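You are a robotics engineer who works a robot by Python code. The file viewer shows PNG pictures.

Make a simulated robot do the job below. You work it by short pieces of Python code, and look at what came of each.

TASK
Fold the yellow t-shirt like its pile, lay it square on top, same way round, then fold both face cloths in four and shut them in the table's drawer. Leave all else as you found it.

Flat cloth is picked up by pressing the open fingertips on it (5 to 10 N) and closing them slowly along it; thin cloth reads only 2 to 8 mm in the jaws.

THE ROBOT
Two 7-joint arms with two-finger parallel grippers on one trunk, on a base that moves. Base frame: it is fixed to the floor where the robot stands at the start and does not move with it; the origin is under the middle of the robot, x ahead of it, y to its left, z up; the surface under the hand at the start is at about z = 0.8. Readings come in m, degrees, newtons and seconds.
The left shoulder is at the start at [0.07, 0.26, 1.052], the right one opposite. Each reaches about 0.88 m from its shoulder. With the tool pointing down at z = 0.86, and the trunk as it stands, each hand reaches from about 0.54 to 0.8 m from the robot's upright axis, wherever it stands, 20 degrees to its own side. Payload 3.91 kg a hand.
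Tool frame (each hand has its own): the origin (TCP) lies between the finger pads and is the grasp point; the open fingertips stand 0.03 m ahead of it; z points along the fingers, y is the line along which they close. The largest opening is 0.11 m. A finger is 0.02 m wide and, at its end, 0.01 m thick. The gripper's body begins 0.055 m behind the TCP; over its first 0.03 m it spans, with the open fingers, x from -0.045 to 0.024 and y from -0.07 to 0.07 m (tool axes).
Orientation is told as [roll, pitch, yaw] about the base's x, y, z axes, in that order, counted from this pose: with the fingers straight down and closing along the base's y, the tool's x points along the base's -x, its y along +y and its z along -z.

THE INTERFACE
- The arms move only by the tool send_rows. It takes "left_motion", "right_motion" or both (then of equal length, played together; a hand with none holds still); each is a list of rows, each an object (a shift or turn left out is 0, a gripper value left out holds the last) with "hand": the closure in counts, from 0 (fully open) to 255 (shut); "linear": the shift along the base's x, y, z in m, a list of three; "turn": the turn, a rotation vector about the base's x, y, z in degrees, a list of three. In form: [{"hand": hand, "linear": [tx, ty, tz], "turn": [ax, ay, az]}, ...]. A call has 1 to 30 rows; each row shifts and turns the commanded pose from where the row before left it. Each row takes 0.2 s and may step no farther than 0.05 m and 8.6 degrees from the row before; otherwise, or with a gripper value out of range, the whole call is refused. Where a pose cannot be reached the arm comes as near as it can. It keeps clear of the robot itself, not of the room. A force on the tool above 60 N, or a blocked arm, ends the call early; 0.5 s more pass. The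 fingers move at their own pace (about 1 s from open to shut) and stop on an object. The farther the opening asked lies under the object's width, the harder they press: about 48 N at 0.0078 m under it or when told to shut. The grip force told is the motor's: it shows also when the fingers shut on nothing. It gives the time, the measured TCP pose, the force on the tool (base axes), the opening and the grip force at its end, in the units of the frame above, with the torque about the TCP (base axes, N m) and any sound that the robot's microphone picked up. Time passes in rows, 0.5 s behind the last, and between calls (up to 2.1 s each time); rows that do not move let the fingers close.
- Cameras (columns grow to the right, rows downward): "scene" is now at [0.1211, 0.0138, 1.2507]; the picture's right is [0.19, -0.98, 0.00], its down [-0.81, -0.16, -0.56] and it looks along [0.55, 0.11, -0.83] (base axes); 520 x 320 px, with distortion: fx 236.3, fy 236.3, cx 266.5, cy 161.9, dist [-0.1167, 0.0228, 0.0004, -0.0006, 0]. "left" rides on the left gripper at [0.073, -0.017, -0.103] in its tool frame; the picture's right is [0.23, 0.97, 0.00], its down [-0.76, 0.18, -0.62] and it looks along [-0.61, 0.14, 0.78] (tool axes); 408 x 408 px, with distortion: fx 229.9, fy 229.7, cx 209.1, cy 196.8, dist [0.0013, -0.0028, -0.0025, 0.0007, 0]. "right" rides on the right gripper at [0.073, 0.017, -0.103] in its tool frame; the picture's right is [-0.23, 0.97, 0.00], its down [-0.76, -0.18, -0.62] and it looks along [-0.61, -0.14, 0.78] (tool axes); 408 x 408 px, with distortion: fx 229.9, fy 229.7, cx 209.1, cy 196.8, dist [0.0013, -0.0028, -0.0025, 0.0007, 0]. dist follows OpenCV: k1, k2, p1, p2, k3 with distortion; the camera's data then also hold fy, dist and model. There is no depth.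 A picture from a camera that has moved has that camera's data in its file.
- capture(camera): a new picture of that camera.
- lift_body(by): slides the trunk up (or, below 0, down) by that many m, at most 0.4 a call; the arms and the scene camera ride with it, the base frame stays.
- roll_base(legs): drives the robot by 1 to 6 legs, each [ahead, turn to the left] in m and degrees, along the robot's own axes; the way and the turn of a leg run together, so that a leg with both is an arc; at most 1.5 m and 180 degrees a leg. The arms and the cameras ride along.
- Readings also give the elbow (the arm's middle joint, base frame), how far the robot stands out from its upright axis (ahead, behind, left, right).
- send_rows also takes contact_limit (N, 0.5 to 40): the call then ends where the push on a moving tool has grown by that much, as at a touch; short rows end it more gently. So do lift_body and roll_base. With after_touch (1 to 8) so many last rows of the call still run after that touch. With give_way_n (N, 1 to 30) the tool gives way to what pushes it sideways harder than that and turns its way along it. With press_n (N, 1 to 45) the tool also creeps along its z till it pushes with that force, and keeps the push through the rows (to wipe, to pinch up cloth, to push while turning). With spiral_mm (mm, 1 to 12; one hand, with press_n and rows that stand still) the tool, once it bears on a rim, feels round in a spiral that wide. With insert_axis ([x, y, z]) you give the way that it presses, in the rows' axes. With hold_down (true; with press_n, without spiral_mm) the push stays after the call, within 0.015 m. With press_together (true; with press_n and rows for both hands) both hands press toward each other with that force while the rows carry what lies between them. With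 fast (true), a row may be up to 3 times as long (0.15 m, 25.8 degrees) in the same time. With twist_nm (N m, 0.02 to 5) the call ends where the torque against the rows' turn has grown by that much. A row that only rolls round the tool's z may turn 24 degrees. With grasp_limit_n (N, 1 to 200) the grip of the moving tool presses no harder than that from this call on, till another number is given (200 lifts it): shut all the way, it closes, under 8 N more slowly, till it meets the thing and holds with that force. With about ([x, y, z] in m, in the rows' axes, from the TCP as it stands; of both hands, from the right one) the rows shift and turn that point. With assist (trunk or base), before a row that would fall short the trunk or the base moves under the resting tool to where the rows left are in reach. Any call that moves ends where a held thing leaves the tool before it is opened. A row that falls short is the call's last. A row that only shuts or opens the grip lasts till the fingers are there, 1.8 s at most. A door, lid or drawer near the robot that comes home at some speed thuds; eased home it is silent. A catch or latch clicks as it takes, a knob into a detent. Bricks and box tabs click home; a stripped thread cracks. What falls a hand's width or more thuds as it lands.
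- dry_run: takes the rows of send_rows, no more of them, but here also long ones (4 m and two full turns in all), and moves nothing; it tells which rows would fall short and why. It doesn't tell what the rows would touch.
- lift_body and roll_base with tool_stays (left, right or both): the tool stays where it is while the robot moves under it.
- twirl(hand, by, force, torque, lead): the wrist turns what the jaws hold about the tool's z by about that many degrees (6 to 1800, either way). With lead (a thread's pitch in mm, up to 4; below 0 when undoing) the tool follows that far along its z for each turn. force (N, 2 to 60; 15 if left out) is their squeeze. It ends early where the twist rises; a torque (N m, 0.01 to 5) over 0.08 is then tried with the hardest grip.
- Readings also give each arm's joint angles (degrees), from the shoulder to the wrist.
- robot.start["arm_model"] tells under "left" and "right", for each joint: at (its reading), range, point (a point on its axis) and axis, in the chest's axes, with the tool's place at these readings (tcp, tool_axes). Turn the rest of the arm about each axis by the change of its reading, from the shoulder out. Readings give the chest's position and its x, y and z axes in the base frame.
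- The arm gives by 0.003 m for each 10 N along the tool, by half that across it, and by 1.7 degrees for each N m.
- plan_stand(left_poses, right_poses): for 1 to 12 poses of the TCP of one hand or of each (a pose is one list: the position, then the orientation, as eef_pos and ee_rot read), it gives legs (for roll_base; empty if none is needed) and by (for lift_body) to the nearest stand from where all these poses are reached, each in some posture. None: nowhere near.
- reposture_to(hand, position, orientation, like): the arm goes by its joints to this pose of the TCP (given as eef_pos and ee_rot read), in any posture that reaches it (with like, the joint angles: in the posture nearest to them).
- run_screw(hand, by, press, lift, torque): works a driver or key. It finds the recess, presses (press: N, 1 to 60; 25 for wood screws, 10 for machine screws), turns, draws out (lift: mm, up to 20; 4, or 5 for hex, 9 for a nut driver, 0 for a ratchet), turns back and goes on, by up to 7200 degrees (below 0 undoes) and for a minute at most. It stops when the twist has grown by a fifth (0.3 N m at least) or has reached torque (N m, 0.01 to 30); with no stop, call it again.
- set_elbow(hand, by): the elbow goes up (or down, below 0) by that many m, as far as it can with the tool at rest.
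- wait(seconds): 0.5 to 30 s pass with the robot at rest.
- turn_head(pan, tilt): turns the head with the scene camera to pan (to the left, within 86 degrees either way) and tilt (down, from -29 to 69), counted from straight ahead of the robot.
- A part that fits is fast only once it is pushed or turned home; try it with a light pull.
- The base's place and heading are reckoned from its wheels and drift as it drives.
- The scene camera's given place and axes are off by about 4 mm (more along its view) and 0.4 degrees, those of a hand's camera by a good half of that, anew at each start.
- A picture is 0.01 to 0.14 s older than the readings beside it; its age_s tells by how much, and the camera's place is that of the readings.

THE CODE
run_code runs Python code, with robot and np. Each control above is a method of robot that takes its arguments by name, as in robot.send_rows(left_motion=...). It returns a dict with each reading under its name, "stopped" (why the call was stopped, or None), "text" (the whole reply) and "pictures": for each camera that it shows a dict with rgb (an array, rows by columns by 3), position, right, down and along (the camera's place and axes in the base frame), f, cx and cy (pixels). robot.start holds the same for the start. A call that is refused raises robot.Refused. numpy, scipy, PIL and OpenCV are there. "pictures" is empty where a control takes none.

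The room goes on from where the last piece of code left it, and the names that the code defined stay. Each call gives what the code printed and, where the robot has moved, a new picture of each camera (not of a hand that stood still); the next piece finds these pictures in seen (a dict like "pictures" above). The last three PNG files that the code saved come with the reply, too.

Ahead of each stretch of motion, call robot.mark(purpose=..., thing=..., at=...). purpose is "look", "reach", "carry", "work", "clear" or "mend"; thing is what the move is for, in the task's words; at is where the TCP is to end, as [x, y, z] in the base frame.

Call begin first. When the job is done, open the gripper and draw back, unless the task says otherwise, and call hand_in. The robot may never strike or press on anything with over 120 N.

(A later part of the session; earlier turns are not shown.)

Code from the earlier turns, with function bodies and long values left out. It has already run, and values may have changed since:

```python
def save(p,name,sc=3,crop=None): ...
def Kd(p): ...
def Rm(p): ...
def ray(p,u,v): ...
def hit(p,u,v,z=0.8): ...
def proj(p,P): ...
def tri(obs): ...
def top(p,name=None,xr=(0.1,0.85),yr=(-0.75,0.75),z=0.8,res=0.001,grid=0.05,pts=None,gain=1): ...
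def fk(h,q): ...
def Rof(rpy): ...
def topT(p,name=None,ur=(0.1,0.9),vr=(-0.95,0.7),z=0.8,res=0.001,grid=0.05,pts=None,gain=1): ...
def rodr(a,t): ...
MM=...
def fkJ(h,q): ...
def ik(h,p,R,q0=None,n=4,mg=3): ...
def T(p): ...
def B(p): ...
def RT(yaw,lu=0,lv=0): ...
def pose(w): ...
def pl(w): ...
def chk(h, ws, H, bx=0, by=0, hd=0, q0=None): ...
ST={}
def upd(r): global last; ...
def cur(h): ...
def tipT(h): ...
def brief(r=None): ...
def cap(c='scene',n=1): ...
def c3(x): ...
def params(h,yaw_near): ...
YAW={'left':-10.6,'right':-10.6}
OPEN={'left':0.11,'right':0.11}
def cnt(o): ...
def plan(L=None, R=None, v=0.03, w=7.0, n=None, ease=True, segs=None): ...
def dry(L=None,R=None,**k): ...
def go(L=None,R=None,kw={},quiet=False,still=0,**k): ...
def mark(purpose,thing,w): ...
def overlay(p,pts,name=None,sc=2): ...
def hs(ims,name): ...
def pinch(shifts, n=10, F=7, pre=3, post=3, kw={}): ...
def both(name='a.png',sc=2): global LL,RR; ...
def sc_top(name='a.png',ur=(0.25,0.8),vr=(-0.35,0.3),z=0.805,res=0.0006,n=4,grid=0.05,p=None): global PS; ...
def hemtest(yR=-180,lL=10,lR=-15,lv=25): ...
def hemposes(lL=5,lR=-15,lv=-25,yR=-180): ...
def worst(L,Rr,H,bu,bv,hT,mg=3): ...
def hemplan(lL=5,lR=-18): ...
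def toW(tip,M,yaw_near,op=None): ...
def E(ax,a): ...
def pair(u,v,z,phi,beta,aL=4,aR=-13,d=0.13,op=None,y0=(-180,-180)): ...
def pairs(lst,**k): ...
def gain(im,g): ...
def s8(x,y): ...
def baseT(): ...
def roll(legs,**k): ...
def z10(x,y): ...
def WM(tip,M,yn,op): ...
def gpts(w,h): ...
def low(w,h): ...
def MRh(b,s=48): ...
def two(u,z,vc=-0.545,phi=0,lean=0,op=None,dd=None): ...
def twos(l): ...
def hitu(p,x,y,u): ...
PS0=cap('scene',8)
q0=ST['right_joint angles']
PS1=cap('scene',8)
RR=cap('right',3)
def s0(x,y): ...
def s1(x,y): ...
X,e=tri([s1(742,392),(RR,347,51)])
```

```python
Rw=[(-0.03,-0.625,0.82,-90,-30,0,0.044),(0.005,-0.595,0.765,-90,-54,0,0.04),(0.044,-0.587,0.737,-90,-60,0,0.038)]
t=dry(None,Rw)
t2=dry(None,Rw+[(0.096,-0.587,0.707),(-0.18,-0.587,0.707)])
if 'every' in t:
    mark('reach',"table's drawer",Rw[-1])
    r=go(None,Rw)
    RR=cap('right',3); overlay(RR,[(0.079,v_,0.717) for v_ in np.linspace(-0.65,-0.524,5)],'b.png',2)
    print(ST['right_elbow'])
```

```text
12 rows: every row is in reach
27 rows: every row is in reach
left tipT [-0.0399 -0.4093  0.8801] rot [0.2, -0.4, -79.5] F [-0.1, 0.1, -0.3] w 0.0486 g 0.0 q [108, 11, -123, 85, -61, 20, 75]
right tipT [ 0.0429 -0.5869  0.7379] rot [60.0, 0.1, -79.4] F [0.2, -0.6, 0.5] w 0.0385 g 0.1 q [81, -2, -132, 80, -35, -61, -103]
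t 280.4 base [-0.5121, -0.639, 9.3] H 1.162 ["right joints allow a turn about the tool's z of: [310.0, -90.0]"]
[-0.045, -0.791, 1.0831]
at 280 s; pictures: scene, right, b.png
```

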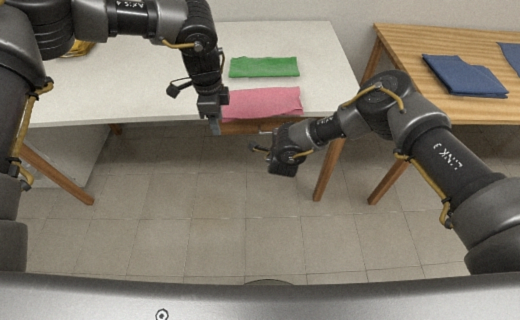

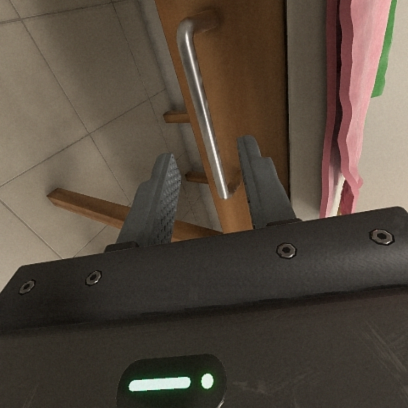

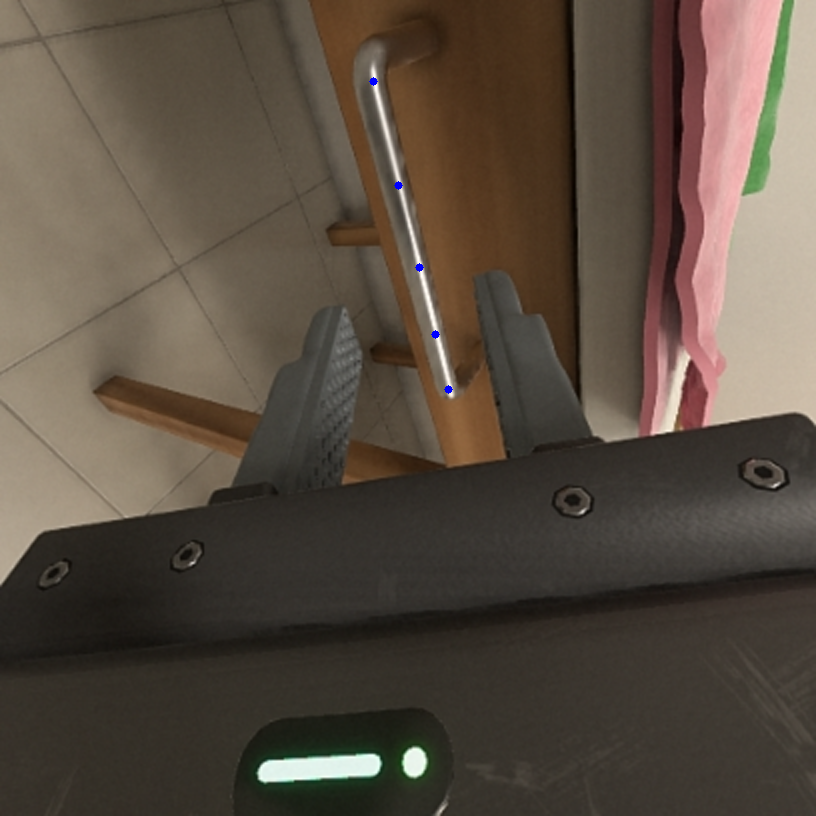

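```python
w=(0.0945,-0.587,0.708,-90,-60,0,0.034)
mark('reach',"table's drawer",w)
r=go(None,[w],v=0.018,quiet=True)
if not r['stopped']:
    r=upd(robot.send_rows(right_motion=[{'hand':255}])); OPEN['right']=0.0; brief()
    if ST['right_gripper_width']>0.005:
        w=(-0.105,-0.587,0.708)
        mark('work',"table's drawer",(-0.105,-0.587,0.708,-90,-60,0))
        r=go(None,[w],v=0.016,kw={'give_way_n':8})
PS=cap('scene',4); save(PS,'s.png',5,(150,60,400,230))
```

```text
left tipT [-0.0401 -0.4095  0.8802] rot [0.3, -0.4, -79.5] F [-0.2, 0.4, -0.4] w 0.0486 g 0.0 q [108, 11, -123, 85, -61, 19, 74]
right tipT [ 0.0947 -0.5871  0.7091] rot [60.0, -0.2, -79.4] F [-0.3, -0.2, 3.0] w 0.0097 g 48.3 q [74, -2, -130, 63, -19, -53, -122]
t 283.0 base [-0.5121, -0.639, 9.3] H 1.1625 ["right joints allow a turn about the tool's z of: [260.0, -70.0]"]
left tipT [-0.0395 -0.4096  0.8797] rot [0.2, -0.4, -79.5] F [-0.1, 0.3, -0.2] w 0.0486 g 0.1 q [108, 11, -123, 85, -61, 19, 74]
right tipT [-0.1008 -0.5883  0.7093] rot [60.4, -0.4, -79.6] F [9.5, -1.2, 6.4] w 0.0097 g 48.1 q [63, 7, -117, 100, -35, -91, -118]
t 286.4 base [-0.5121, -0.639, 9.3] H 1.1625 ["right joints allow a turn about the tool's z of: [360.0, -90.0]"]
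at 286 s; pictures: scene, right, s.png
```

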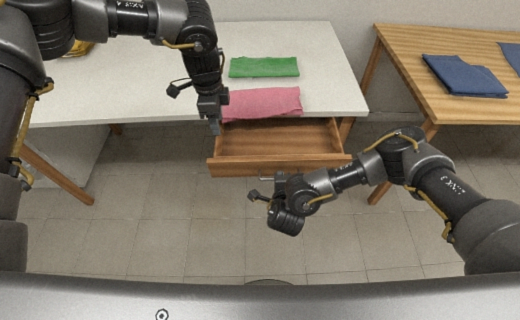

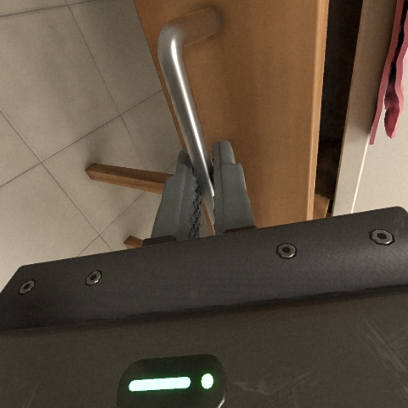

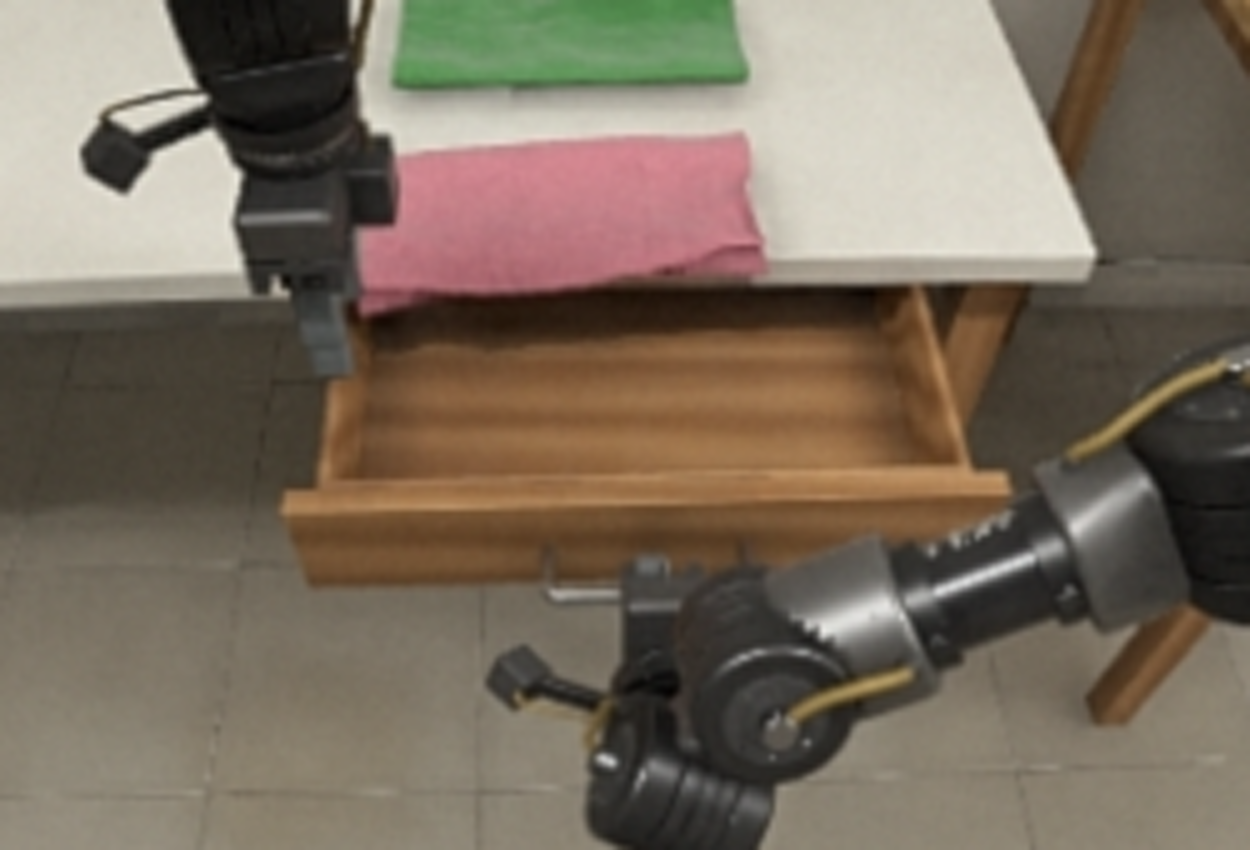

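```python
rows=[{'linear':[float(a) for a in B([-0.0125,0,-0.0002])]} for i in range(6)]
print(robot.dry_run(right_motion=rows)['text'])
mark('work',"table's drawer",(-0.178,-0.588,0.708,-90,-60,0))
r=upd(robot.send_rows(right_motion=rows,contact_limit=14)); brief()
PS=cap('scene',6); save(PS,'s.png',5,(150,60,400,230))
```

```text
every row is in reach
left tipT [-0.0397 -0.4097  0.8799] rot [0.2, -0.4, -79.5] F [0.0, 0.4, -0.3] w 0.0486 g 0.0 q [108, 11, -123, 85, -61, 19, 74]
right tipT [-0.1757 -0.5888  0.7093] rot [60.5, -0.4, -79.7] F [10.1, -0.6, 9.9] w 0.0097 g 47.5 q [55, 9, -115, 109, -35, -105, -121]
t 289.8 base [-0.512, -0.639, 9.3] H 1.1625 ["right joints allow a turn about the tool's z of: [100.0, -60.0]"]
at 290 s; pictures: scene, right, s.png
```

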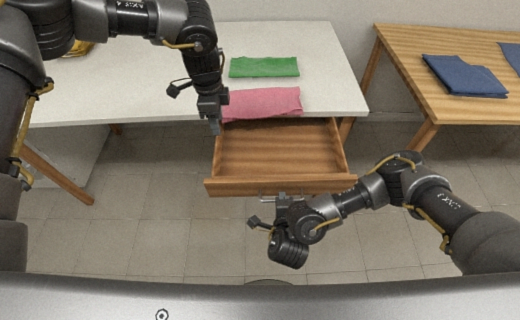

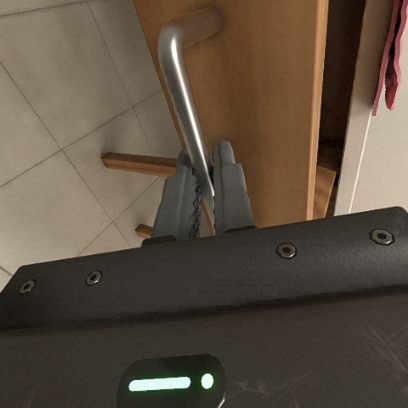

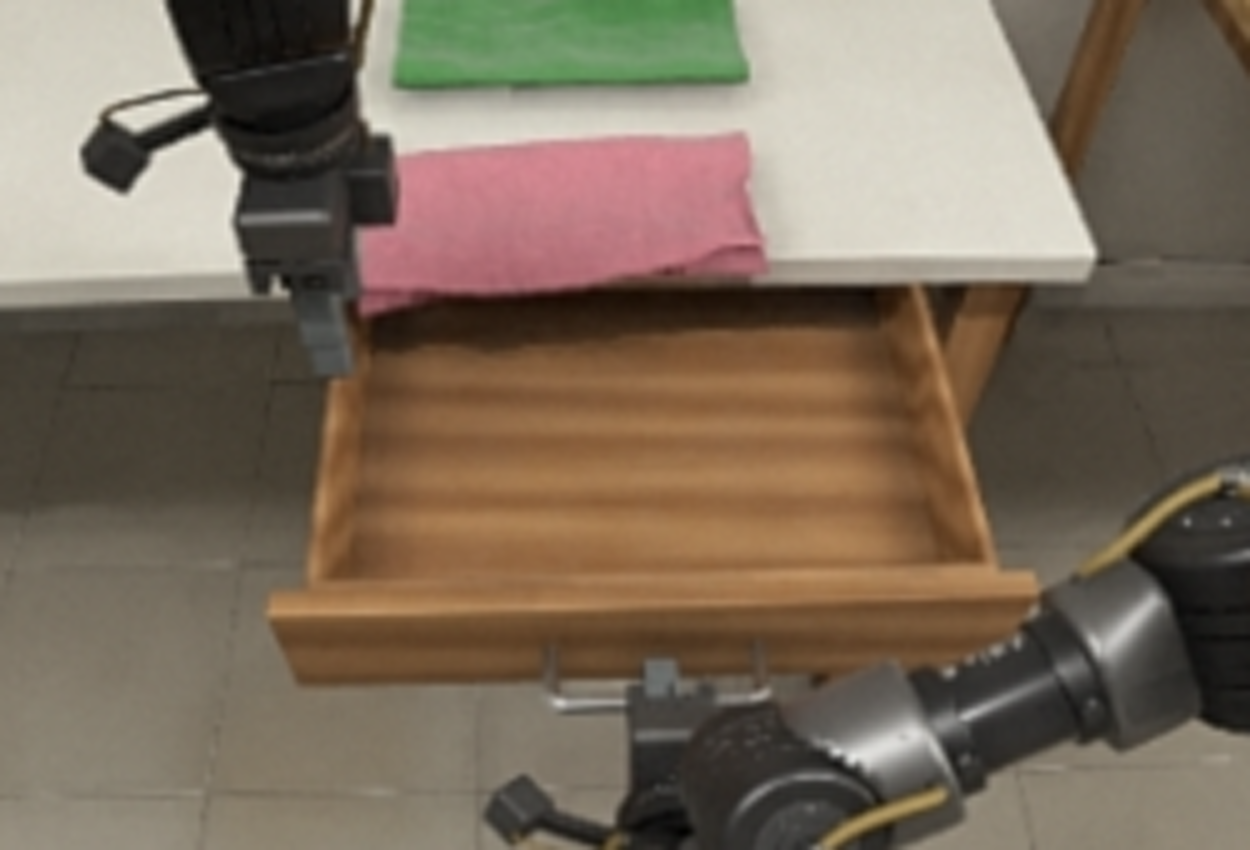

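```python
PD=PS
def sd(x,y): return (PD,150+x/5-.5+.1,60+y/5-.5+.1)
for xy in [(270,616),(1037,590),(297,685),(650,606)]: print('front',xy,np.round(hitu(*sd(*xy),-0.152),3))
for xy in [(555,708),(768,697)]: print('bar',xy,np.round(hitu(*sd(*xy),-0.192),3))
for z in [0.77,0.76,0.75]:
    print(z,[np.round(T(hit(*sd(*xy),z))[:2],3) for xy in [(270,595),(1033,572),(308,583),(318,583),(327,400),(997,566),(988,566),(922,290)]])
for z in [0.69,0.68,0.67]:
    print(z,[np.round(T(hit(*sd(*xy),z))[:2],3) for xy in [(348,575),(362,420),(372,345),(945,560),(905,420),(878,320)]])
im=PD['rgb'].astype(float); im=np.clip((im-30)*1.9,0,255).astype(np.uint8); save(im,'s.png',8,(195,105,370,200))
```

```text
front (270, 616) [-0.152 -0.364  0.762]
front (1037, 590) [-0.152 -0.817  0.772]
front (297, 685) [-0.152 -0.362  0.672]
front (650, 606) [-0.152 -0.587  0.765]
bar (555, 708) [-0.192 -0.53   0.715]
bar (768, 697) [-0.192 -0.658  0.722]
0.77 [array([-0.142, -0.365]), array([-0.138, -0.818]), array([-0.135, -0.386]), array([-0.135, -0.392]), array([ 0.006, -0.383]), array([-0.133, -0.797]), array([-0.133, -0.791]), array([ 0.099, -0.796])]
0.76 [array([-0.136, -0.362]), array([-0.132, -0.823]), array([-0.128, -0.384]), array([-0.129, -0.39 ]), array([ 0.015, -0.381]), array([-0.127, -0.801]), array([-0.127, -0.796]), array([ 0.11 , -0.801])]
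0.75 [array([-0.13 , -0.359]), array([-0.126, -0.828]), array([-0.122, -0.381]), array([-0.122, -0.387]), array([ 0.023, -0.378]), array([-0.121, -0.806]), array([-0.121, -0.8  ]), array([ 0.12 , -0.805])]
0.69 [array([-0.08 , -0.392]), array([ 0.055, -0.39 ]), array([ 0.13 , -0.391]), array([-0.078, -0.796]), array([ 0.045, -0.791]), array([ 0.147, -0.789])]
0.68 [array([-0.073, -0.39 ]), array([ 0.063, -0.388]), array([ 0.139, -0.389]), array([-0.072, -0.8  ]), array([ 0.053, -0.795]), array([ 0.157, -0.792])]
0.67 [array([-0.067, -0.387]), array([ 0.071, -0.386]), array([ 0.148, -0.387]), array([-0.065, -0.804]), array([ 0.061, -0.799]), array([ 0.167, -0.796])]
at 290 s; pictures: s.png
```

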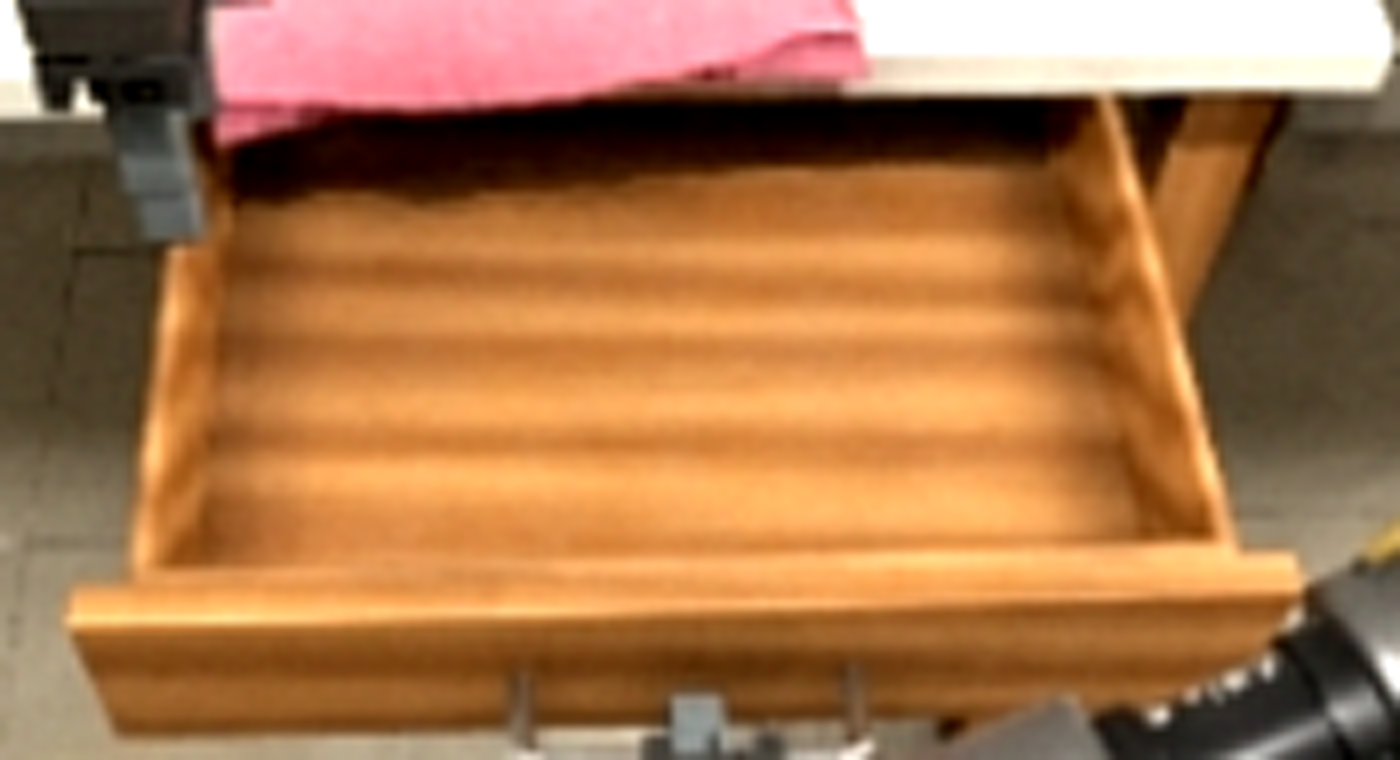

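```python
ql=ST['left_joint angles']; qr=[107, 6, -123, 80, -62, 22, -106]
for bu in [-0.36,-0.40,-0.44]:
    b=B([bu,-0.539,0])
    print(bu,'L',chk('left',[(0.143,-0.535,0.81,-176,0,0),(0.143,-0.535,0.97,-180,0,0),(-0.02,-0.45,0.96,-180,0,0),(-0.035,-0.42,0.83,-180,0,0),(-0.035,-0.545,0.70,-180,0,-25)],1.162,b[0],b[1],9.3,ql))
    print(bu,'R',chk('right',[(0.358,-0.542,0.81,-180,0,0),(0.358,-0.542,0.97,-180,0,0),(-0.02,-0.73,0.96,-180,0,0),(-0.035,-0.76,0.83,-180,0,0),(-0.035,-0.63,0.70,-180,0,25)],1.162,b[0],b[1],9.3,qr))
print(MM['left']['lo'],MM['left']['hi'])
```

```text
-0.36 L [(0, [106, -6, -131, 91, -46, 15, 13]), (0, [125, -2, -124, 95, -50, 31, 10]), (0, [129, 8, -115, 137, -49, 14, 36]), (0, [110, 5, -127, 139, -50, -11, 34]), (22, [79, -20, -120, 92, -81, 0, 25])]
-0.36 R [(40, [90, -20, -144, 24, -48, 43, -25]), (38, [106, -20, -144, 29, -54, 55, -25]), (8, [143, 10, -144, 141, -28, 12, 18]), (8, [116, 16, -144, 141, -39, -12, 14]), (0, [87, -20, -132, 104, -71, 0, 31])]
-0.4 L [(0, [106, -8, -134, 82, -44, 21, 8]), (0, [124, -5, -129, 86, -49, 36, 4]), (0, [129, 9, -119, 130, -48, 16, 27]), (0, [111, 7, -130, 132, -48, -6, 25]), (17, [80, -20, -120, 84, -81, 1, 18])]
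-0.4 R [(63, [87, -20, -144, 18, -46, 42, -26]), (60, [103, -20, -144, 23, -52, 53, -27]), (0, [111, 29, -95, 136, -79, 16, 16]), (0, [93, 32, -104, 136, -78, -7, 11]), (0, [82, -14, -125, 96, -81, -2, 20])]
-0.44 L [(0, [104, -10, -138, 71, -43, 28, 3]), (0, [122, -8, -134, 75, -47, 42, 0]), (0, [129, 9, -124, 123, -47, 19, 20]), (0, [113, 8, -133, 125, -45, -1, 18]), (15, [81, -20, -121, 76, -81, 2, 10])]
-0.44 R [(83, [76, -20, 11, 5, 21, -65, 169]), (66, [89, -20, 0, 5, -5, -84, -156]), (248, [78, -6, 19, 5, -81, -112, -94]), (210, [64, -1, 18, 5, -81, -112, -99]), (97, [31, 5, -76, 88, 73, -112, 169])]
[ -66.  -23. -147.    2.  -84. -115. -172.] [170. 147. 147. 144.  84. 115. 172.]
at 290 s; pictures: none, as the robot has not moved
```

```python
Rw=[(-0.178,-0.589,0.7095,-90,-60,0,0.034),(-0.209,-0.589,0.728,-90,-60,0,0.04),(-0.215,-0.61,0.785,-98,-45,0,0.045),(-0.17,-0.68,0.87,-140,-20,0,0.05),(-0.07,-0.74,0.92,-180,0,0,0.052)]
l0=tuple(params('left',-90))
Lw=[l0,l0,(-0.05,-0.39,0.89,-105,0,0),(-0.10,-0.34,0.91,-140,0,0),(-0.15,-0.30,0.92,-176,0,0,0.052)]
t=dry(Lw,Rw,segs=[3,2.2,3,7,7.5],ease=False)
print(ST['stands out'] if 'stands out' in ST else [ (k,ST[k]) for k in ST if 'stand' in k])
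if 'every' in t:
    mark('clear',"table's drawer",Rw[-1])
    r=go(Lw,Rw,segs=[3,2.2,3,7,7.5],ease=False)
    both('b.png')
```

```text
23 rows: right hand would fall short: row 10, 11, 12, 13, 14, 15, 16, 17, 18, 19, 20, 21, 22, 23 (row 10: joint 7 at its end (1 is at the shoulder); short by 0.017 m and 6.0 degrees; another posture of the arm reaches the last pose; with assist the robot looks for a place from which the rows are in reach)
[0.64, 0.28, 0.39, 0.36]
at 290 s; pictures: scene
```

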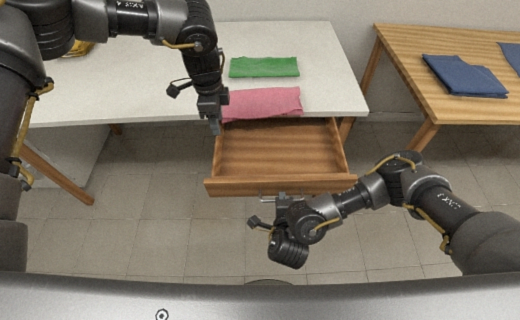

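```python
print(YAW,params('right',-90))
base=[(-0.178,-0.589,0.7095,-90,-60,0,0.034),(-0.207,-0.589,0.727,-90,-60,0,0.04)]
alts=[[(-0.208,-0.60,0.785,-90,-45,0,0.045),(-0.14,-0.66,0.86,-100,-15,0,0.05),(-0.07,-0.74,0.92,-180,0,0,0.052)],
[(-0.208,-0.62,0.785,-90,-40,0,0.045),(-0.14,-0.70,0.85,-115,-10,0,0.05),(-0.07,-0.74,0.92,-180,0,0,0.052)],
[(-0.208,-0.60,0.79,-90,-45,0,0.045),(-0.10,-0.66,0.86,-90,-10,0,0.05),(-0.05,-0.72,0.92,-180,0,0,0.052)],
[(-0.208,-0.60,0.79,-110,-50,0,0.045),(-0.14,-0.68,0.86,-160,-25,0,0.05),(-0.07,-0.74,0.92,-180,0,0,0.052)]]
for a in alts: dry(None,base+a,segs=[3,2.2,3,6,10],ease=False)
b=ST['robot x, y, heading']
print(chk('right',Rw,1.162,b[0],b[1],b[2],ST['right_joint angles']))
```

```text
{'left': np.float64(-90.1), 'right': np.float64(-89.88452986799716)} [ -0.17569315  -0.58876083   0.70932765 -90.06672627 -60.4982375
   0.55573878]
34 rows: right hand would fall short: row 6, 7, 8, 9, 10, 11, 12, 13, 14, 15, 16, 17 (row 6: joint 7 at its end (1 is at the shoulder); short by 0.006 m and 2.0 degrees; another posture of the arm reaches the last pose; with assist the robot looks for a place from which the rows are in reach)
25 rows: right hand would fall short: row 9, 10, 11, 12, 13, 14, 15, 16, 17, 18, 19, 20, 22, 23, 24, 25 (row 9: joint 7 at its end (1 is at the shoulder); short by 0.021 m and 6.0 degrees; another posture of the arm reaches the last pose; with assist the robot looks for a place from which the rows are in reach)
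42 rows: right hand would fall short: row 8, 9, 10, 11, 12, 13, 14, 15, 16, 17, 18, 19, 20, 21 (row 8: joint 7 at its end (1 is at the shoulder); short by 0.022 m and 6.0 degrees; another posture of the arm reaches the last pose; with assist the robot looks for a place from which the rows are in reach)
32 rows: right hand would fall short: row 9, 10, 11, 12, 13, 14, 15, 16 (row 9: joint 6 at its end (1 is at the shoulder); short by 0.034 m and 12.0 degrees; another posture of the arm reaches the last pose; with assist the robot looks for a place from which the rows are in reach)
[(0, [55, 9, -115, 110, -35, -105, -120]), (0, [51, 11, -112, 116, -34, -111, -125]), (0, [39, 21, -87, 131, -12, -109, -163]), (48, [65, 29, -108, 139, 81, -112, 169]), (116, [29, -5, -4, 109, -6, -112, -169])]
at 290 s; pictures: scene
```

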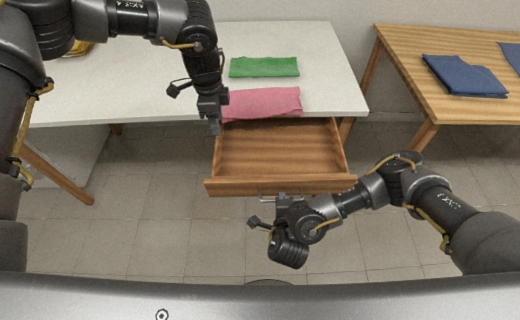

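```python
alts=[[(-0.207,-0.589,0.775,-90,-56,0,0.04),(-0.16,-0.589,0.815,-90,-52,0,0.04),(-0.05,-0.61,0.85,-90,-35,0,0.05),(-0.01,-0.66,0.90,-110,-8,0,0.05),(-0.03,-0.74,0.92,-180,0,0,0.052)],
[(-0.207,-0.589,0.775,-90,-56,0,0.04),(-0.16,-0.589,0.815,-90,-52,0,0.04),(-0.04,-0.61,0.85,-100,-40,0,0.05),(0.0,-0.66,0.90,-140,-15,0,0.05),(-0.03,-0.74,0.92,-180,0,0,0.052)],
[(-0.207,-0.58,0.775,-90,-52,0,0.04),(-0.16,-0.58,0.805,-90,-45,0,0.04),(-0.05,-0.61,0.85,-90,-25,0,0.05),(-0.02,-0.66,0.90,-120,-5,0,0.05),(-0.03,-0.74,0.92,-180,0,0,0.052)],
[(-0.207,-0.589,0.775,-90,-60,0,0.04),(-0.16,-0.589,0.82,-90,-60,0,0.04),(-0.02,-0.61,0.85,-90,-45,0,0.05),(0.0,-0.66,0.90,-110,-10,0,0.05),(-0.03,-0.74,0.92,-180,0,0,0.052)]]
for a in alts:
    dry(None,base+a,v=0.035,w=7.5)
    print(chk('right',base+a,1.162,b[0],b[1],b[2],ST['right_joint angles']))
print(T(np.array(ST['right_elbow'])))
```

```text
26 rows: right hand would fall short: row 8, 9, 10, 11, 12, 13, 14, 15, 16, 17, 18, 21, 22, 23, 24, 25 (row 8: the arm would meet the robot's body; short by 0.004 m and 0.0 degrees; another posture of the arm reaches the last pose; with assist the robot looks for a place from which the rows are in reach)
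[(0, [55, 9, -115, 110, -35, -105, -120]), (0, [52, 11, -113, 116, -34, -111, -125]), (1, [55, 13, -111, 125, -14, -112, -146]), (0, [45, 18, -84, 126, -17, -107, -169]), (0, [91, 8, -104, 106, -80, -37, -82]), (0, [98, 11, -99, 77, -81, 2, -95]), (0, [103, 19, -106, 79, -80, 14, -31])]
24 rows: right hand would fall short: row 9, 10, 11, 12, 13, 14, 15, 16, 17, 18, 19, 20, 21, 22, 23, 24 (row 9: the arm would meet the robot's body; short by 0.022 m and 2.0 degrees; another posture of the arm reaches the last pose; with assist the robot looks for a place from which the rows are in reach)
[(0, [55, 9, -115, 110, -35, -105, -120]), (0, [52, 11, -113, 116, -34, -111, -125]), (1, [55, 13, -111, 125, -14, -112, -146]), (0, [45, 18, -84, 126, -17, -107, -169]), (0, [90, 8, -105, 106, -81, -43, -71]), (0, [96, 14, -95, 83, -81, -7, -62]), (0, [103, 19, -106, 79, -81, 14, -31])]
26 rows: right hand would fall short: row 8, 9, 10, 11, 12, 13, 14, 15, 16, 17, 19, 20, 21, 22, 23, 24, 25 (row 8: joint 7 at its end (1 is at the shoulder); short by 0.031 m and 4.0 degrees; another posture of the arm reaches the last pose; with assist the robot looks for a place from which the rows are in reach)
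[(0, [55, 9, -115, 110, -35, -105, -120]), (0, [52, 11, -113, 116, -34, -111, -125]), (0, [44, 15, -94, 125, -24, -110, -153]), (0, [51, 17, -95, 124, 16, -106, 169]), (0, [90, 9, -98, 99, -80, -25, -92]), (0, [99, 11, -100, 77, -81, 6, -85]), (0, [103, 19, -106, 79, -80, 14, -31])]
29 rows: right hand would fall short: row 12, 13, 14, 15, 16, 17, 18, 20, 21, 24, 25, 26, 27, 28 (row 12: joint 5, 7 at its end (1 is at the shoulder); short by 0.005 m and 1.0 degrees; another posture of the arm reaches the last pose; with assist the robot looks for a place from which the rows are in reach)
[(0, [55, 9, -115, 110, -35, -105, -120]), (0, [52, 11, -113, 116, -34, -111, -125]), (7, [66, 7, -128, 124, 0, -112, -142]), (0, [69, 11, -119, 125, 4, -110, -155]), (0, [94, 5, -114, 104, -72, -46, -80]), (0, [100, 11, -103, 78, -76, 3, -94]), (0, [103, 19, -106, 79, -81, 14, -32])]
[-0.25673324 -0.83909239  0.938     ]
at 290 s; pictures: scene
```

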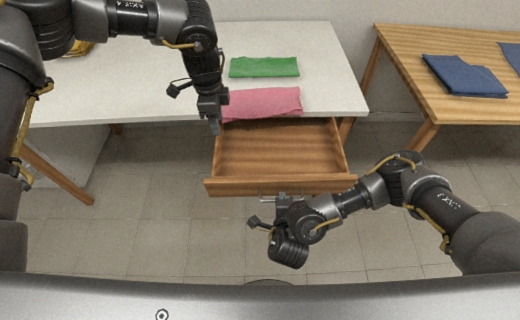

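```python
for H in [1.24,1.27]:
    dz=H-1.162
    path=[(-0.207,-0.589,0.727+dz,-90,-60,0),(-0.12,-0.59,0.82,-90,-58,0),(-0.03,-0.61,0.84,-90,-40,0),(-0.02,-0.66,0.88,-110,-10,0),(-0.05,-0.74,0.92,-180,0,0)]
    print(H,chk('right',path,H,b[0],b[1],b[2],[52,11,-113,116,-34,-111,-125]))
    # same path seen from the present trunk height
    dry(None,base+[(w[0],w[1],w[2]-dz)+tuple(w[3:])+(0.05,) for w in path[1:]],v=0.035,w=7.5)
    for bu in [-0.29,-0.33,-0.37]:
        bb=B([bu,-0.541,0])
        print(' ',bu,'R',chk('right',[(0.358,-0.542,0.81,-180,0,0),(0.358,-0.542,0.97,-180,0,0),(-0.02,-0.6,0.96,-180,0,0),(-0.035,-0.58,0.83,-180,0,0),(-0.035,-0.735,0.70,-180,0,-10)],H,bb[0],bb[1],9.3,[103, 19, -106, 79, -80, 14, -31]))
        print(' ',bu,'L',chk('left',[(0.143,-0.535,0.81,-176,0,0),(0.143,-0.535,0.97,-180,0,0),(-0.02,-0.57,0.96,-180,0,0),(-0.035,-0.595,0.83,-180,0,0),(-0.035,-0.44,0.70,-180,0,10)],H,bb[0],bb[1],9.3,[106, -6, -131, 91, -46, 15, 13]))
```

```text
1.24 [(0, [52, 11, -113, 116, -34, -111, -125]), (0, [58, 14, -106, 110, -34, -96, -130]), (0, [36, 9, -44, 97, -62, -84, -163]), (0, [83, 13, -91, 77, -80, -14, -98]), (0, [92, 22, -100, 83, -81, 3, -30])]
26 rows: every row is in reach
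  -0.29 R [(13, [85, -20, -144, 32, -47, 37, -20]), (1, [105, -20, -144, 43, -50, 50, -16]), (1, [130, -15, -126, 141, -30, -3, 48]), (0, [100, -20, -131, 130, -47, -18, 47]), (0, [74, 25, -143, 125, -27, -41, -13])]
  -0.29 L [(0, [97, -8, -133, 99, -45, 1, 20]), (0, [117, -3, -122, 110, -49, 15, 22]), (0, [118, -16, -110, 129, -50, 4, 54]), (0, [86, -20, -113, 116, -70, -12, 46]), (0, [67, 14, -130, 122, -46, -43, 6])]
  -0.33 R [(34, [82, -20, -144, 24, -46, 37, -23]), (20, [101, -20, -144, 33, -52, 50, -21]), (0, [107, 0, -105, 135, -66, 1, 42]), (0, [89, -6, -118, 124, -66, -16, 37]), (0, [70, 31, -128, 120, -39, -35, -17])]
  -0.33 L [(0, [97, -7, -134, 91, -44, 6, 14]), (0, [117, -3, -125, 102, -49, 19, 15]), (0, [118, -13, -113, 124, -50, 6, 45]), (0, [95, -20, -121, 112, -56, -7, 40]), (0, [76, 9, -140, 118, -33, -35, 4])]
  -0.37 R [(56, [80, -20, -144, 19, -43, 37, -26]), (42, [98, -20, -144, 26, -50, 49, -24]), (0, [102, 4, -100, 128, -74, 3, 32]), (0, [86, -1, -112, 118, -71, -13, 27]), (0, [68, 33, -120, 114, -45, -29, -21])]
  -0.37 L [(0, [97, -8, -136, 82, -43, 12, 9]), (0, [116, -4, -128, 93, -48, 23, 9]), (0, [117, -10, -116, 119, -50, 9, 37]), (0, [100, -19, -127, 108, -47, -2, 35]), (0, [81, 8, -143, 113, -28, -28, 1])]
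1.27 [(0, [52, 11, -113, 116, -34, -111, -125]), (0, [60, 10, -113, 105, -35, -93, -122]), (0, [52, 14, -71, 92, -63, -71, -136]), (0, [77, 13, -87, 74, -80, -19, -102]), (0, [88, 22, -98, 81, -81, 0, -32])]
26 rows: every row is in reach
  -0.29 R [(18, [81, -20, -144, 29, -46, 35, -21]), (2, [101, -20, -144, 42, -50, 47, -16]), (0, [108, -7, -112, 140, -59, -6, 51]), (0, [88, -14, -127, 126, -59, -22, 44]), (0, [68, 26, -141, 119, -26, -40, -18])]
  -0.29 L [(0, [94, -8, -135, 96, -44, 0, 18]), (0, [114, -4, -124, 109, -48, 12, 21]), (0, [114, -18, -114, 128, -51, 0, 53]), (0, [82, -20, -117, 113, -69, -15, 43]), (0, [65, 13, -133, 116, -39, -43, 0])]
  -0.33 R [(39, [79, -20, -144, 22, -44, 35, -24]), (21, [98, -20, -144, 32, -51, 48, -21]), (0, [103, -1, -108, 134, -67, -2, 41]), (0, [85, -6, -121, 121, -65, -19, 33]), (0, [67, 30, -131, 114, -33, -34, -21])]
  -0.33 L [(0, [94, -8, -136, 88, -42, 5, 13]), (0, [113, -4, -126, 101, -47, 16, 15]), (0, [113, -14, -116, 123, -50, 2, 44]), (0, [90, -20, -124, 109, -57, -10, 37]), (0, [73, 9, -142, 113, -29, -35, 0])]
  -0.37 R [(62, [77, -20, -144, 17, -42, 34, -26]), (43, [95, -20, -144, 25, -49, 47, -24]), (0, [98, 3, -103, 127, -74, 0, 30]), (0, [82, -1, -114, 114, -70, -17, 23]), (0, [66, 32, -123, 109, -40, -29, -25])]
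  -0.37 L [(0, [93, -9, -138, 79, -42, 11, 7]), (0, [112, -5, -129, 92, -47, 21, 8]), (0, [113, -11, -118, 117, -50, 5, 37]), (0, [95, -20, -129, 105, -48, -4, 32]), (0, [76, 9, -143, 108, -27, -28, -1])]
at 290 s; pictures: scene
```

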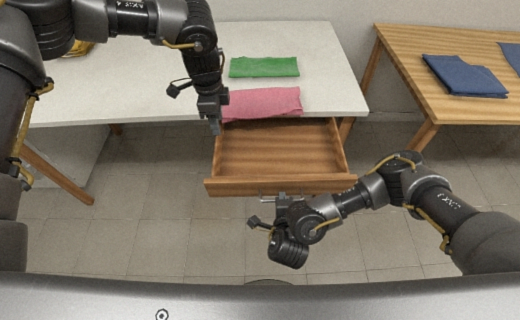

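```python
H=1.242
for bu,bv,hd in [(-0.365,-0.505,15),(-0.38,-0.50,18),(-0.35,-0.51,12)]:
    bb=B([bu,bv,0])
    print((bu,bv,hd))
    for nm,ws in [('green',[(0.358,-0.542,0.81,-180,0,0),(0.358,-0.542,0.97,-180,0,0),(-0.02,-0.6,0.96,-180,0,0),(-0.035,-0.58,0.83,-180,0,0),(-0.035,-0.735,0.70,-180,0,-10)]),
       ('pink',[(0.143,-0.535,0.81,-176,0,0),(0.143,-0.535,0.97,-180,0,0),(-0.01,-0.45,0.94,-180,0,0),(-0.035,-0.41,0.83,-180,0,0),(-0.035,-0.55,0.705,-180,0,-25)])]:
        print('  ',nm,chk('right',ws,H,bb[0],bb[1],10.6+hd,[103, 19, -106, 79, -80, 14, -31]))
```

```text
(-0.365, -0.505, 15)
   green [(0, [80, -2, -138, 18, -59, 40, -37]), (0, [97, 3, -119, 30, -81, 28, -47]), (27, [127, 6, -144, 141, -31, 0, 37]), (0, [101, 1, -144, 137, -40, -26, 42]), (0, [70, 53, -139, 124, -21, -37, -29])]
   pink [(0, [82, 21, -107, 99, -70, -9, -2]), (0, [100, 23, -100, 110, -81, 6, 11]), (0, [95, 3, -97, 124, -80, 0, 46]), (0, [82, -4, -107, 110, -77, -13, 40]), (0, [53, 40, -110, 119, -27, -39, -25])]
(-0.38, -0.5, 18)
   green [(0, [80, 1, -136, 19, -60, 39, -39]), (0, [97, 8, -119, 31, -80, 28, -48]), (30, [126, 13, -144, 141, -35, 1, 35]), (0, [100, 7, -144, 138, -42, -27, 40]), (0, [70, 58, -139, 123, -19, -35, -31])]
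   pink [(0, [82, 26, -107, 99, -70, -9, -3]), (0, [100, 28, -101, 111, -81, 6, 9]), (0, [95, 8, -98, 126, -80, 0, 46]), (0, [82, 0, -107, 112, -77, -13, 40]), (0, [51, 44, -109, 120, -26, -38, -27])]
(-0.35, -0.51, 12)
   green [(0, [80, -6, -141, 18, -58, 41, -35]), (0, [97, -1, -120, 28, -81, 30, -47]), (24, [129, 0, -144, 141, -26, 0, 39]), (0, [102, -4, -144, 136, -38, -25, 44]), (0, [70, 48, -139, 124, -23, -38, -26])]
   pink [(0, [82, 17, -107, 98, -71, -9, -1]), (0, [99, 19, -99, 109, -81, 6, 11]), (0, [95, -1, -97, 122, -81, 0, 45]), (0, [82, -9, -107, 108, -77, -12, 40]), (0, [54, 36, -112, 119, -29, -40, -23])]
at 290 s; pictures: none, as the robot has not moved
```

```python
mark('clear',"table's drawer",(-0.207,-0.589,0.807,-90,-60,0))
r=go(None,base,segs=[3,2.2],ease=False)
if not r['stopped'] and ST['right_gripper_width']>0.03:
    r=upd(robot.lift_body(by=0.08)); brief()
    Rw=[(-0.12,-0.59,0.825,-90,-58,0,0.045),(-0.03,-0.61,0.845,-90,-40,0,0.05),(-0.02,-0.66,0.885,-110,-10,0,0.052),(-0.05,-0.76,0.93,-180,0,0,0.052)]
    Lw=[(-0.05,-0.385,0.96),(-0.07,-0.35,0.96),(-0.09,-0.32,0.96),(-0.11,-0.29,0.96)]
    t=dry(Lw,Rw,v=0.035,w=7.5)
    if 'every' in t:
        mark('reach','green face cloth',Rw[-1])
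        r=go(Lw,Rw,v=0.035,w=7.5)
        print(T(np.array(ST['right_elbow'])))
```

```text
left tipT [-0.0399 -0.4094  0.8801] rot [0.2, -0.4, -79.5] F [-0.1, 0.2, -0.4] w 0.0486 g 0.1 q [108, 11, -123, 85, -61, 20, 74]
right tipT [-0.2122 -0.5879  0.7229] rot [59.4, 0.2, -79.3] F [0.0, 0.1, 0.5] w 0.0385 g 0.0 q [51, 10, -112, 115, -34, -111, -125]
t 291.9 base [-0.512, -0.639, 9.3] H 1.1624 ["right joints allow a turn about the tool's z of: [90.0, -50.0]"]
left tipT [-0.0392 -0.4096  0.9593] rot [0.2, -0.4, -79.5] F [-0.1, 0.4, -0.2] w 0.0486 g 0.0 q [108, 11, -123, 85, -61, 20, 75]
right tipT [-0.2113 -0.5879  0.803 ] rot [59.4, 0.2, -79.3] F [0.0, 0.0, 0.5] w 0.0385 g 0.1 q [52, 10, -113, 115, -33, -111, -125]
t 293.5 base [-0.5121, -0.639, 9.3] H 1.2416 []
23 rows: every row is in reach
left tipT [-0.1099 -0.2899  0.9607] rot [0.2, -0.4, -79.5] F [0.0, 0.0, -0.3] w 0.0486 g 0.0 q [113, 31, -126, 109, -61, 11, 75]
right tipT [-0.0499 -0.7597  0.9306] rot [0.1, 0.4, -169.3] F [0.2, 0.3, 0.5] w 0.0506 g 0.2 q [100, 22, -113, 86, -70, 10, -27]
t 300.7 base [-0.5121, -0.639, 9.3] H 1.2423 ["left joints allow a turn about the tool's z of: [250.0, -100.0]", "right joints allow a turn about the tool's z of: [200.0, -150.0]"]
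[-0.20583981 -0.92593627  1.295     ]
at 301 s; pictures: scene, right, left
```

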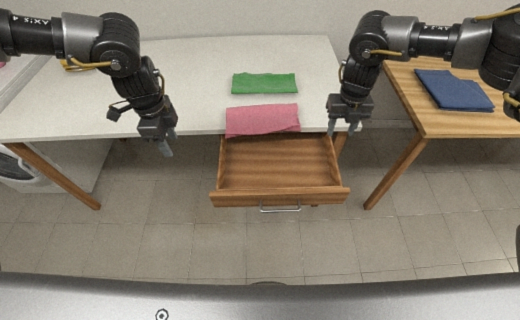

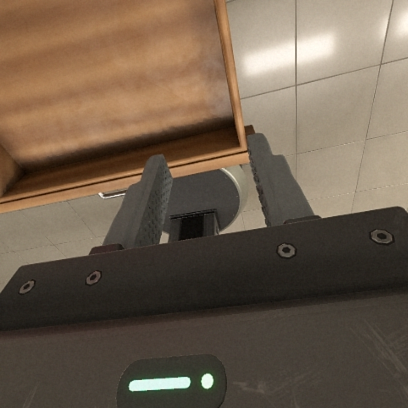

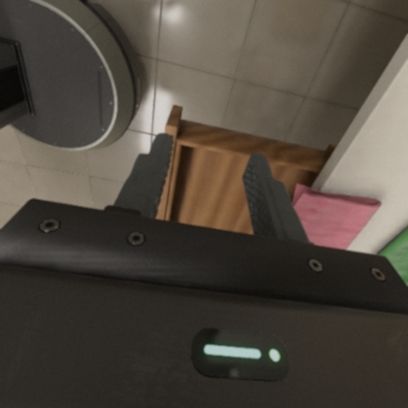

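```python
RD=cap('right',3); PD2=cap('scene',6)
save(RD,'b.png',4,(0,0,280,230))
topT(RD,'a.png',(-0.22,0.12),(-0.85,-0.35),0.685,0.0005,0.05,gain=1.2)
robot.mark(purpose='reach',thing='green face cloth',at=[float(a) for a in np.round(B([0.29,-0.65,0.96]),3)])
r=roll([[0.312,9.3]])
sc_top('c.png',(0.0,0.6),(-0.85,-0.25),0.808,0.0006,n=6)
```

```text
left tipT [ 0.1593 -0.1901  0.9599] rot [0.2, -0.4, -69.9] F [0.1, 0.5, -0.4] w 0.0486 g 0.1 q [113, 31, -126, 109, -61, 11, 75]
right tipT [ 0.297  -0.6439  0.9296] rot [0.2, 0.3, -159.6] F [0.2, 0.3, 0.5] w 0.0506 g 0.1 q [100, 22, -113, 86, -70, 10, -27]
t 303.3 base [-0.2066, -0.5661, 18.8] H 1.2422 []
baseT [-0.307 -0.518  8.2  ]
at 303 s; pictures: scene, right, left, b.png, a.png, c.png
```

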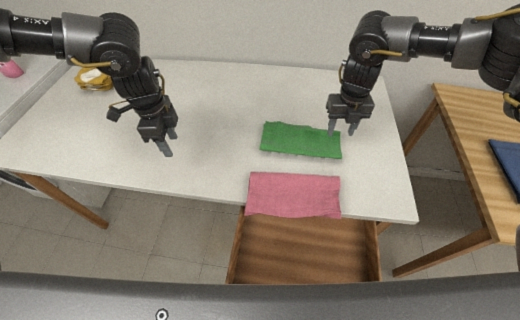

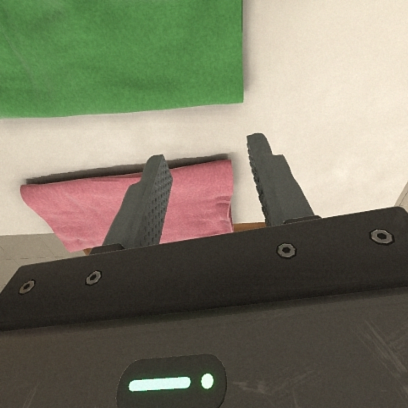

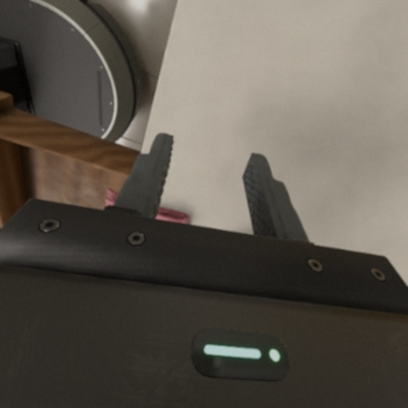

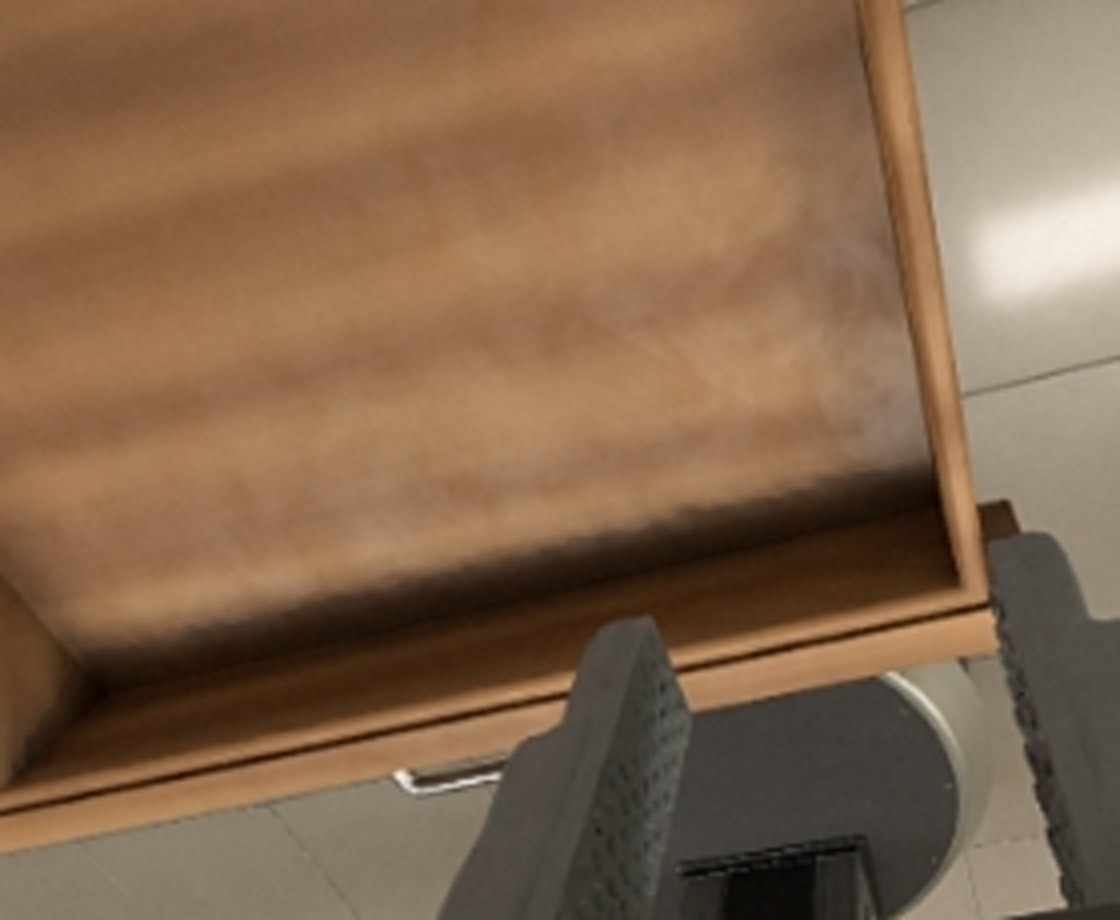

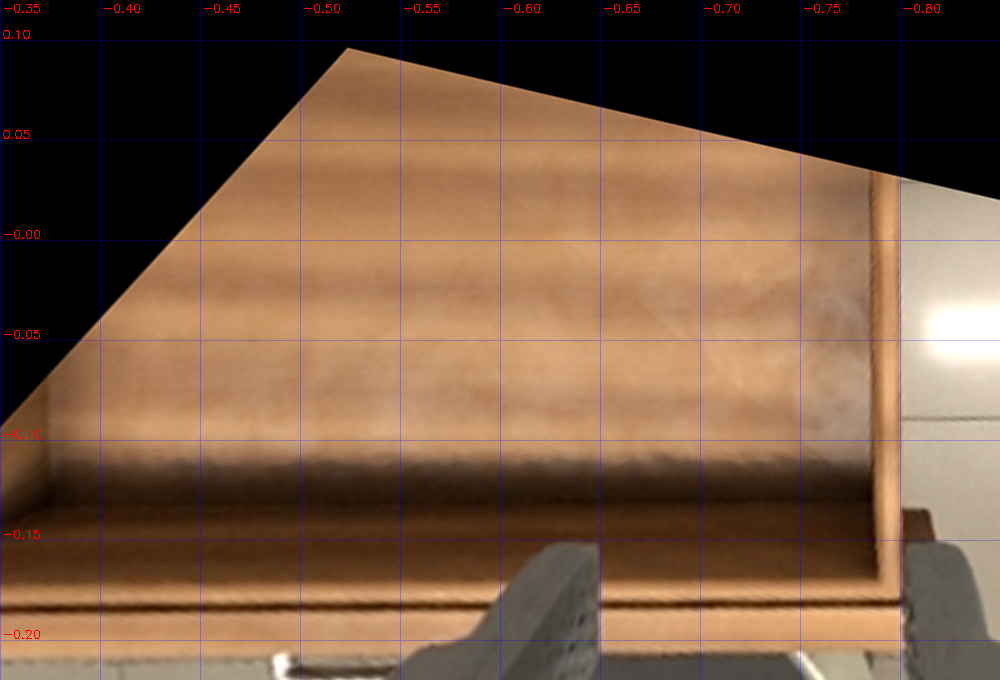

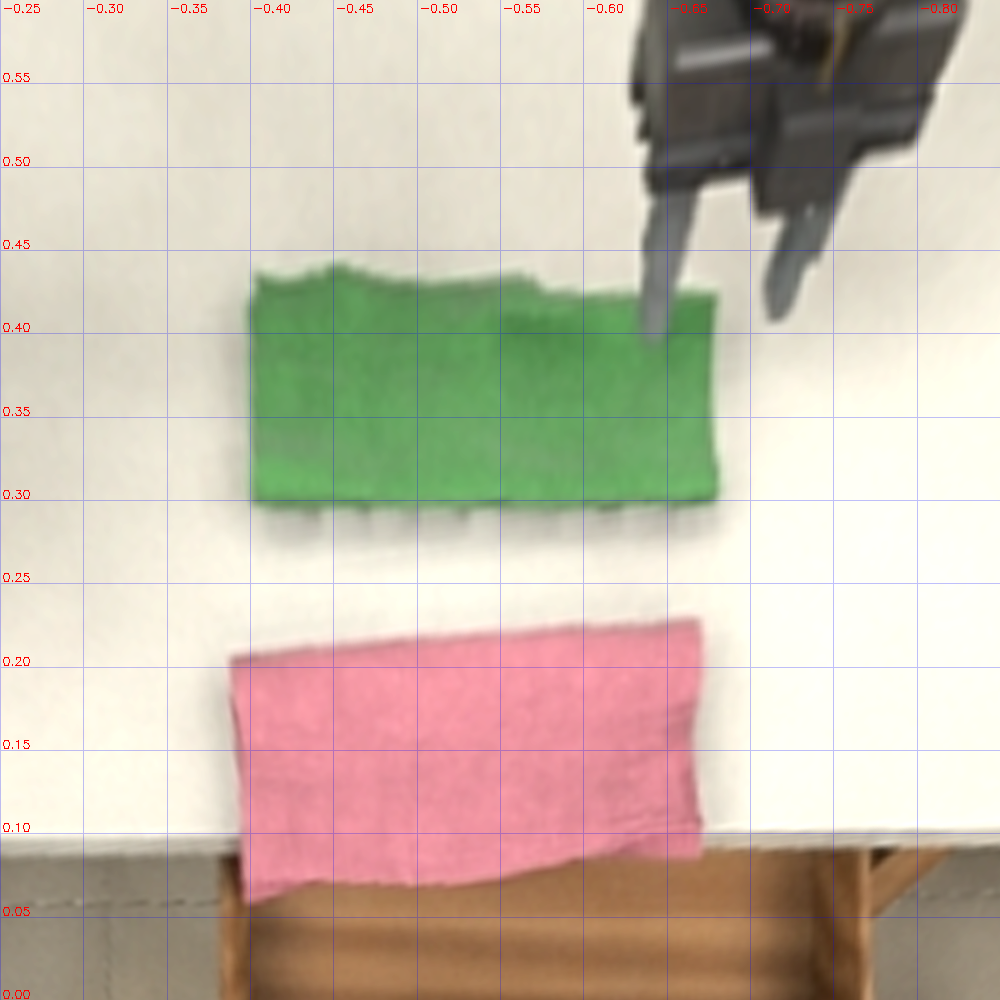

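```python
Rw=[(0.335,-0.575,0.905,-177,0,0,0.052),(0.358,-0.5375,0.865,-180,0,0,0.052)]
t=dry(None,Rw+[(0.358,-0.5375,0.805),(0.358,-0.5375,0.98)])
if 'every' in t:
    mark('reach','green face cloth',Rw[-1])
    r=go(None,Rw,v=0.025)
    RR=cap('right',3); topT(RR,'a.png',(0.2,0.48),(-0.72,-0.36),0.81,0.0003,0.02,gain=1.3)
```

```text
15 rows: every row is in reach
left tipT [ 0.1583 -0.1905  0.9606] rot [0.2, -0.4, -69.9] F [-0.1, 0.4, -0.3] w 0.0486 g 0.1 q [113, 31, -126, 109, -61, 11, 75]
right tipT [ 0.357  -0.5375  0.8662] rot [0.2, 0.0, -169.1] F [0.3, 0.1, 0.4] w 0.0506 g 0.0 q [90, -2, -120, 43, -68, 21, -32]
t 305.3 base [-0.2066, -0.5661, 18.8] H 1.2423 ["right joints allow a turn about the tool's z of: [220.0, -160.0]"]
at 305 s; pictures: scene, right, a.png
```

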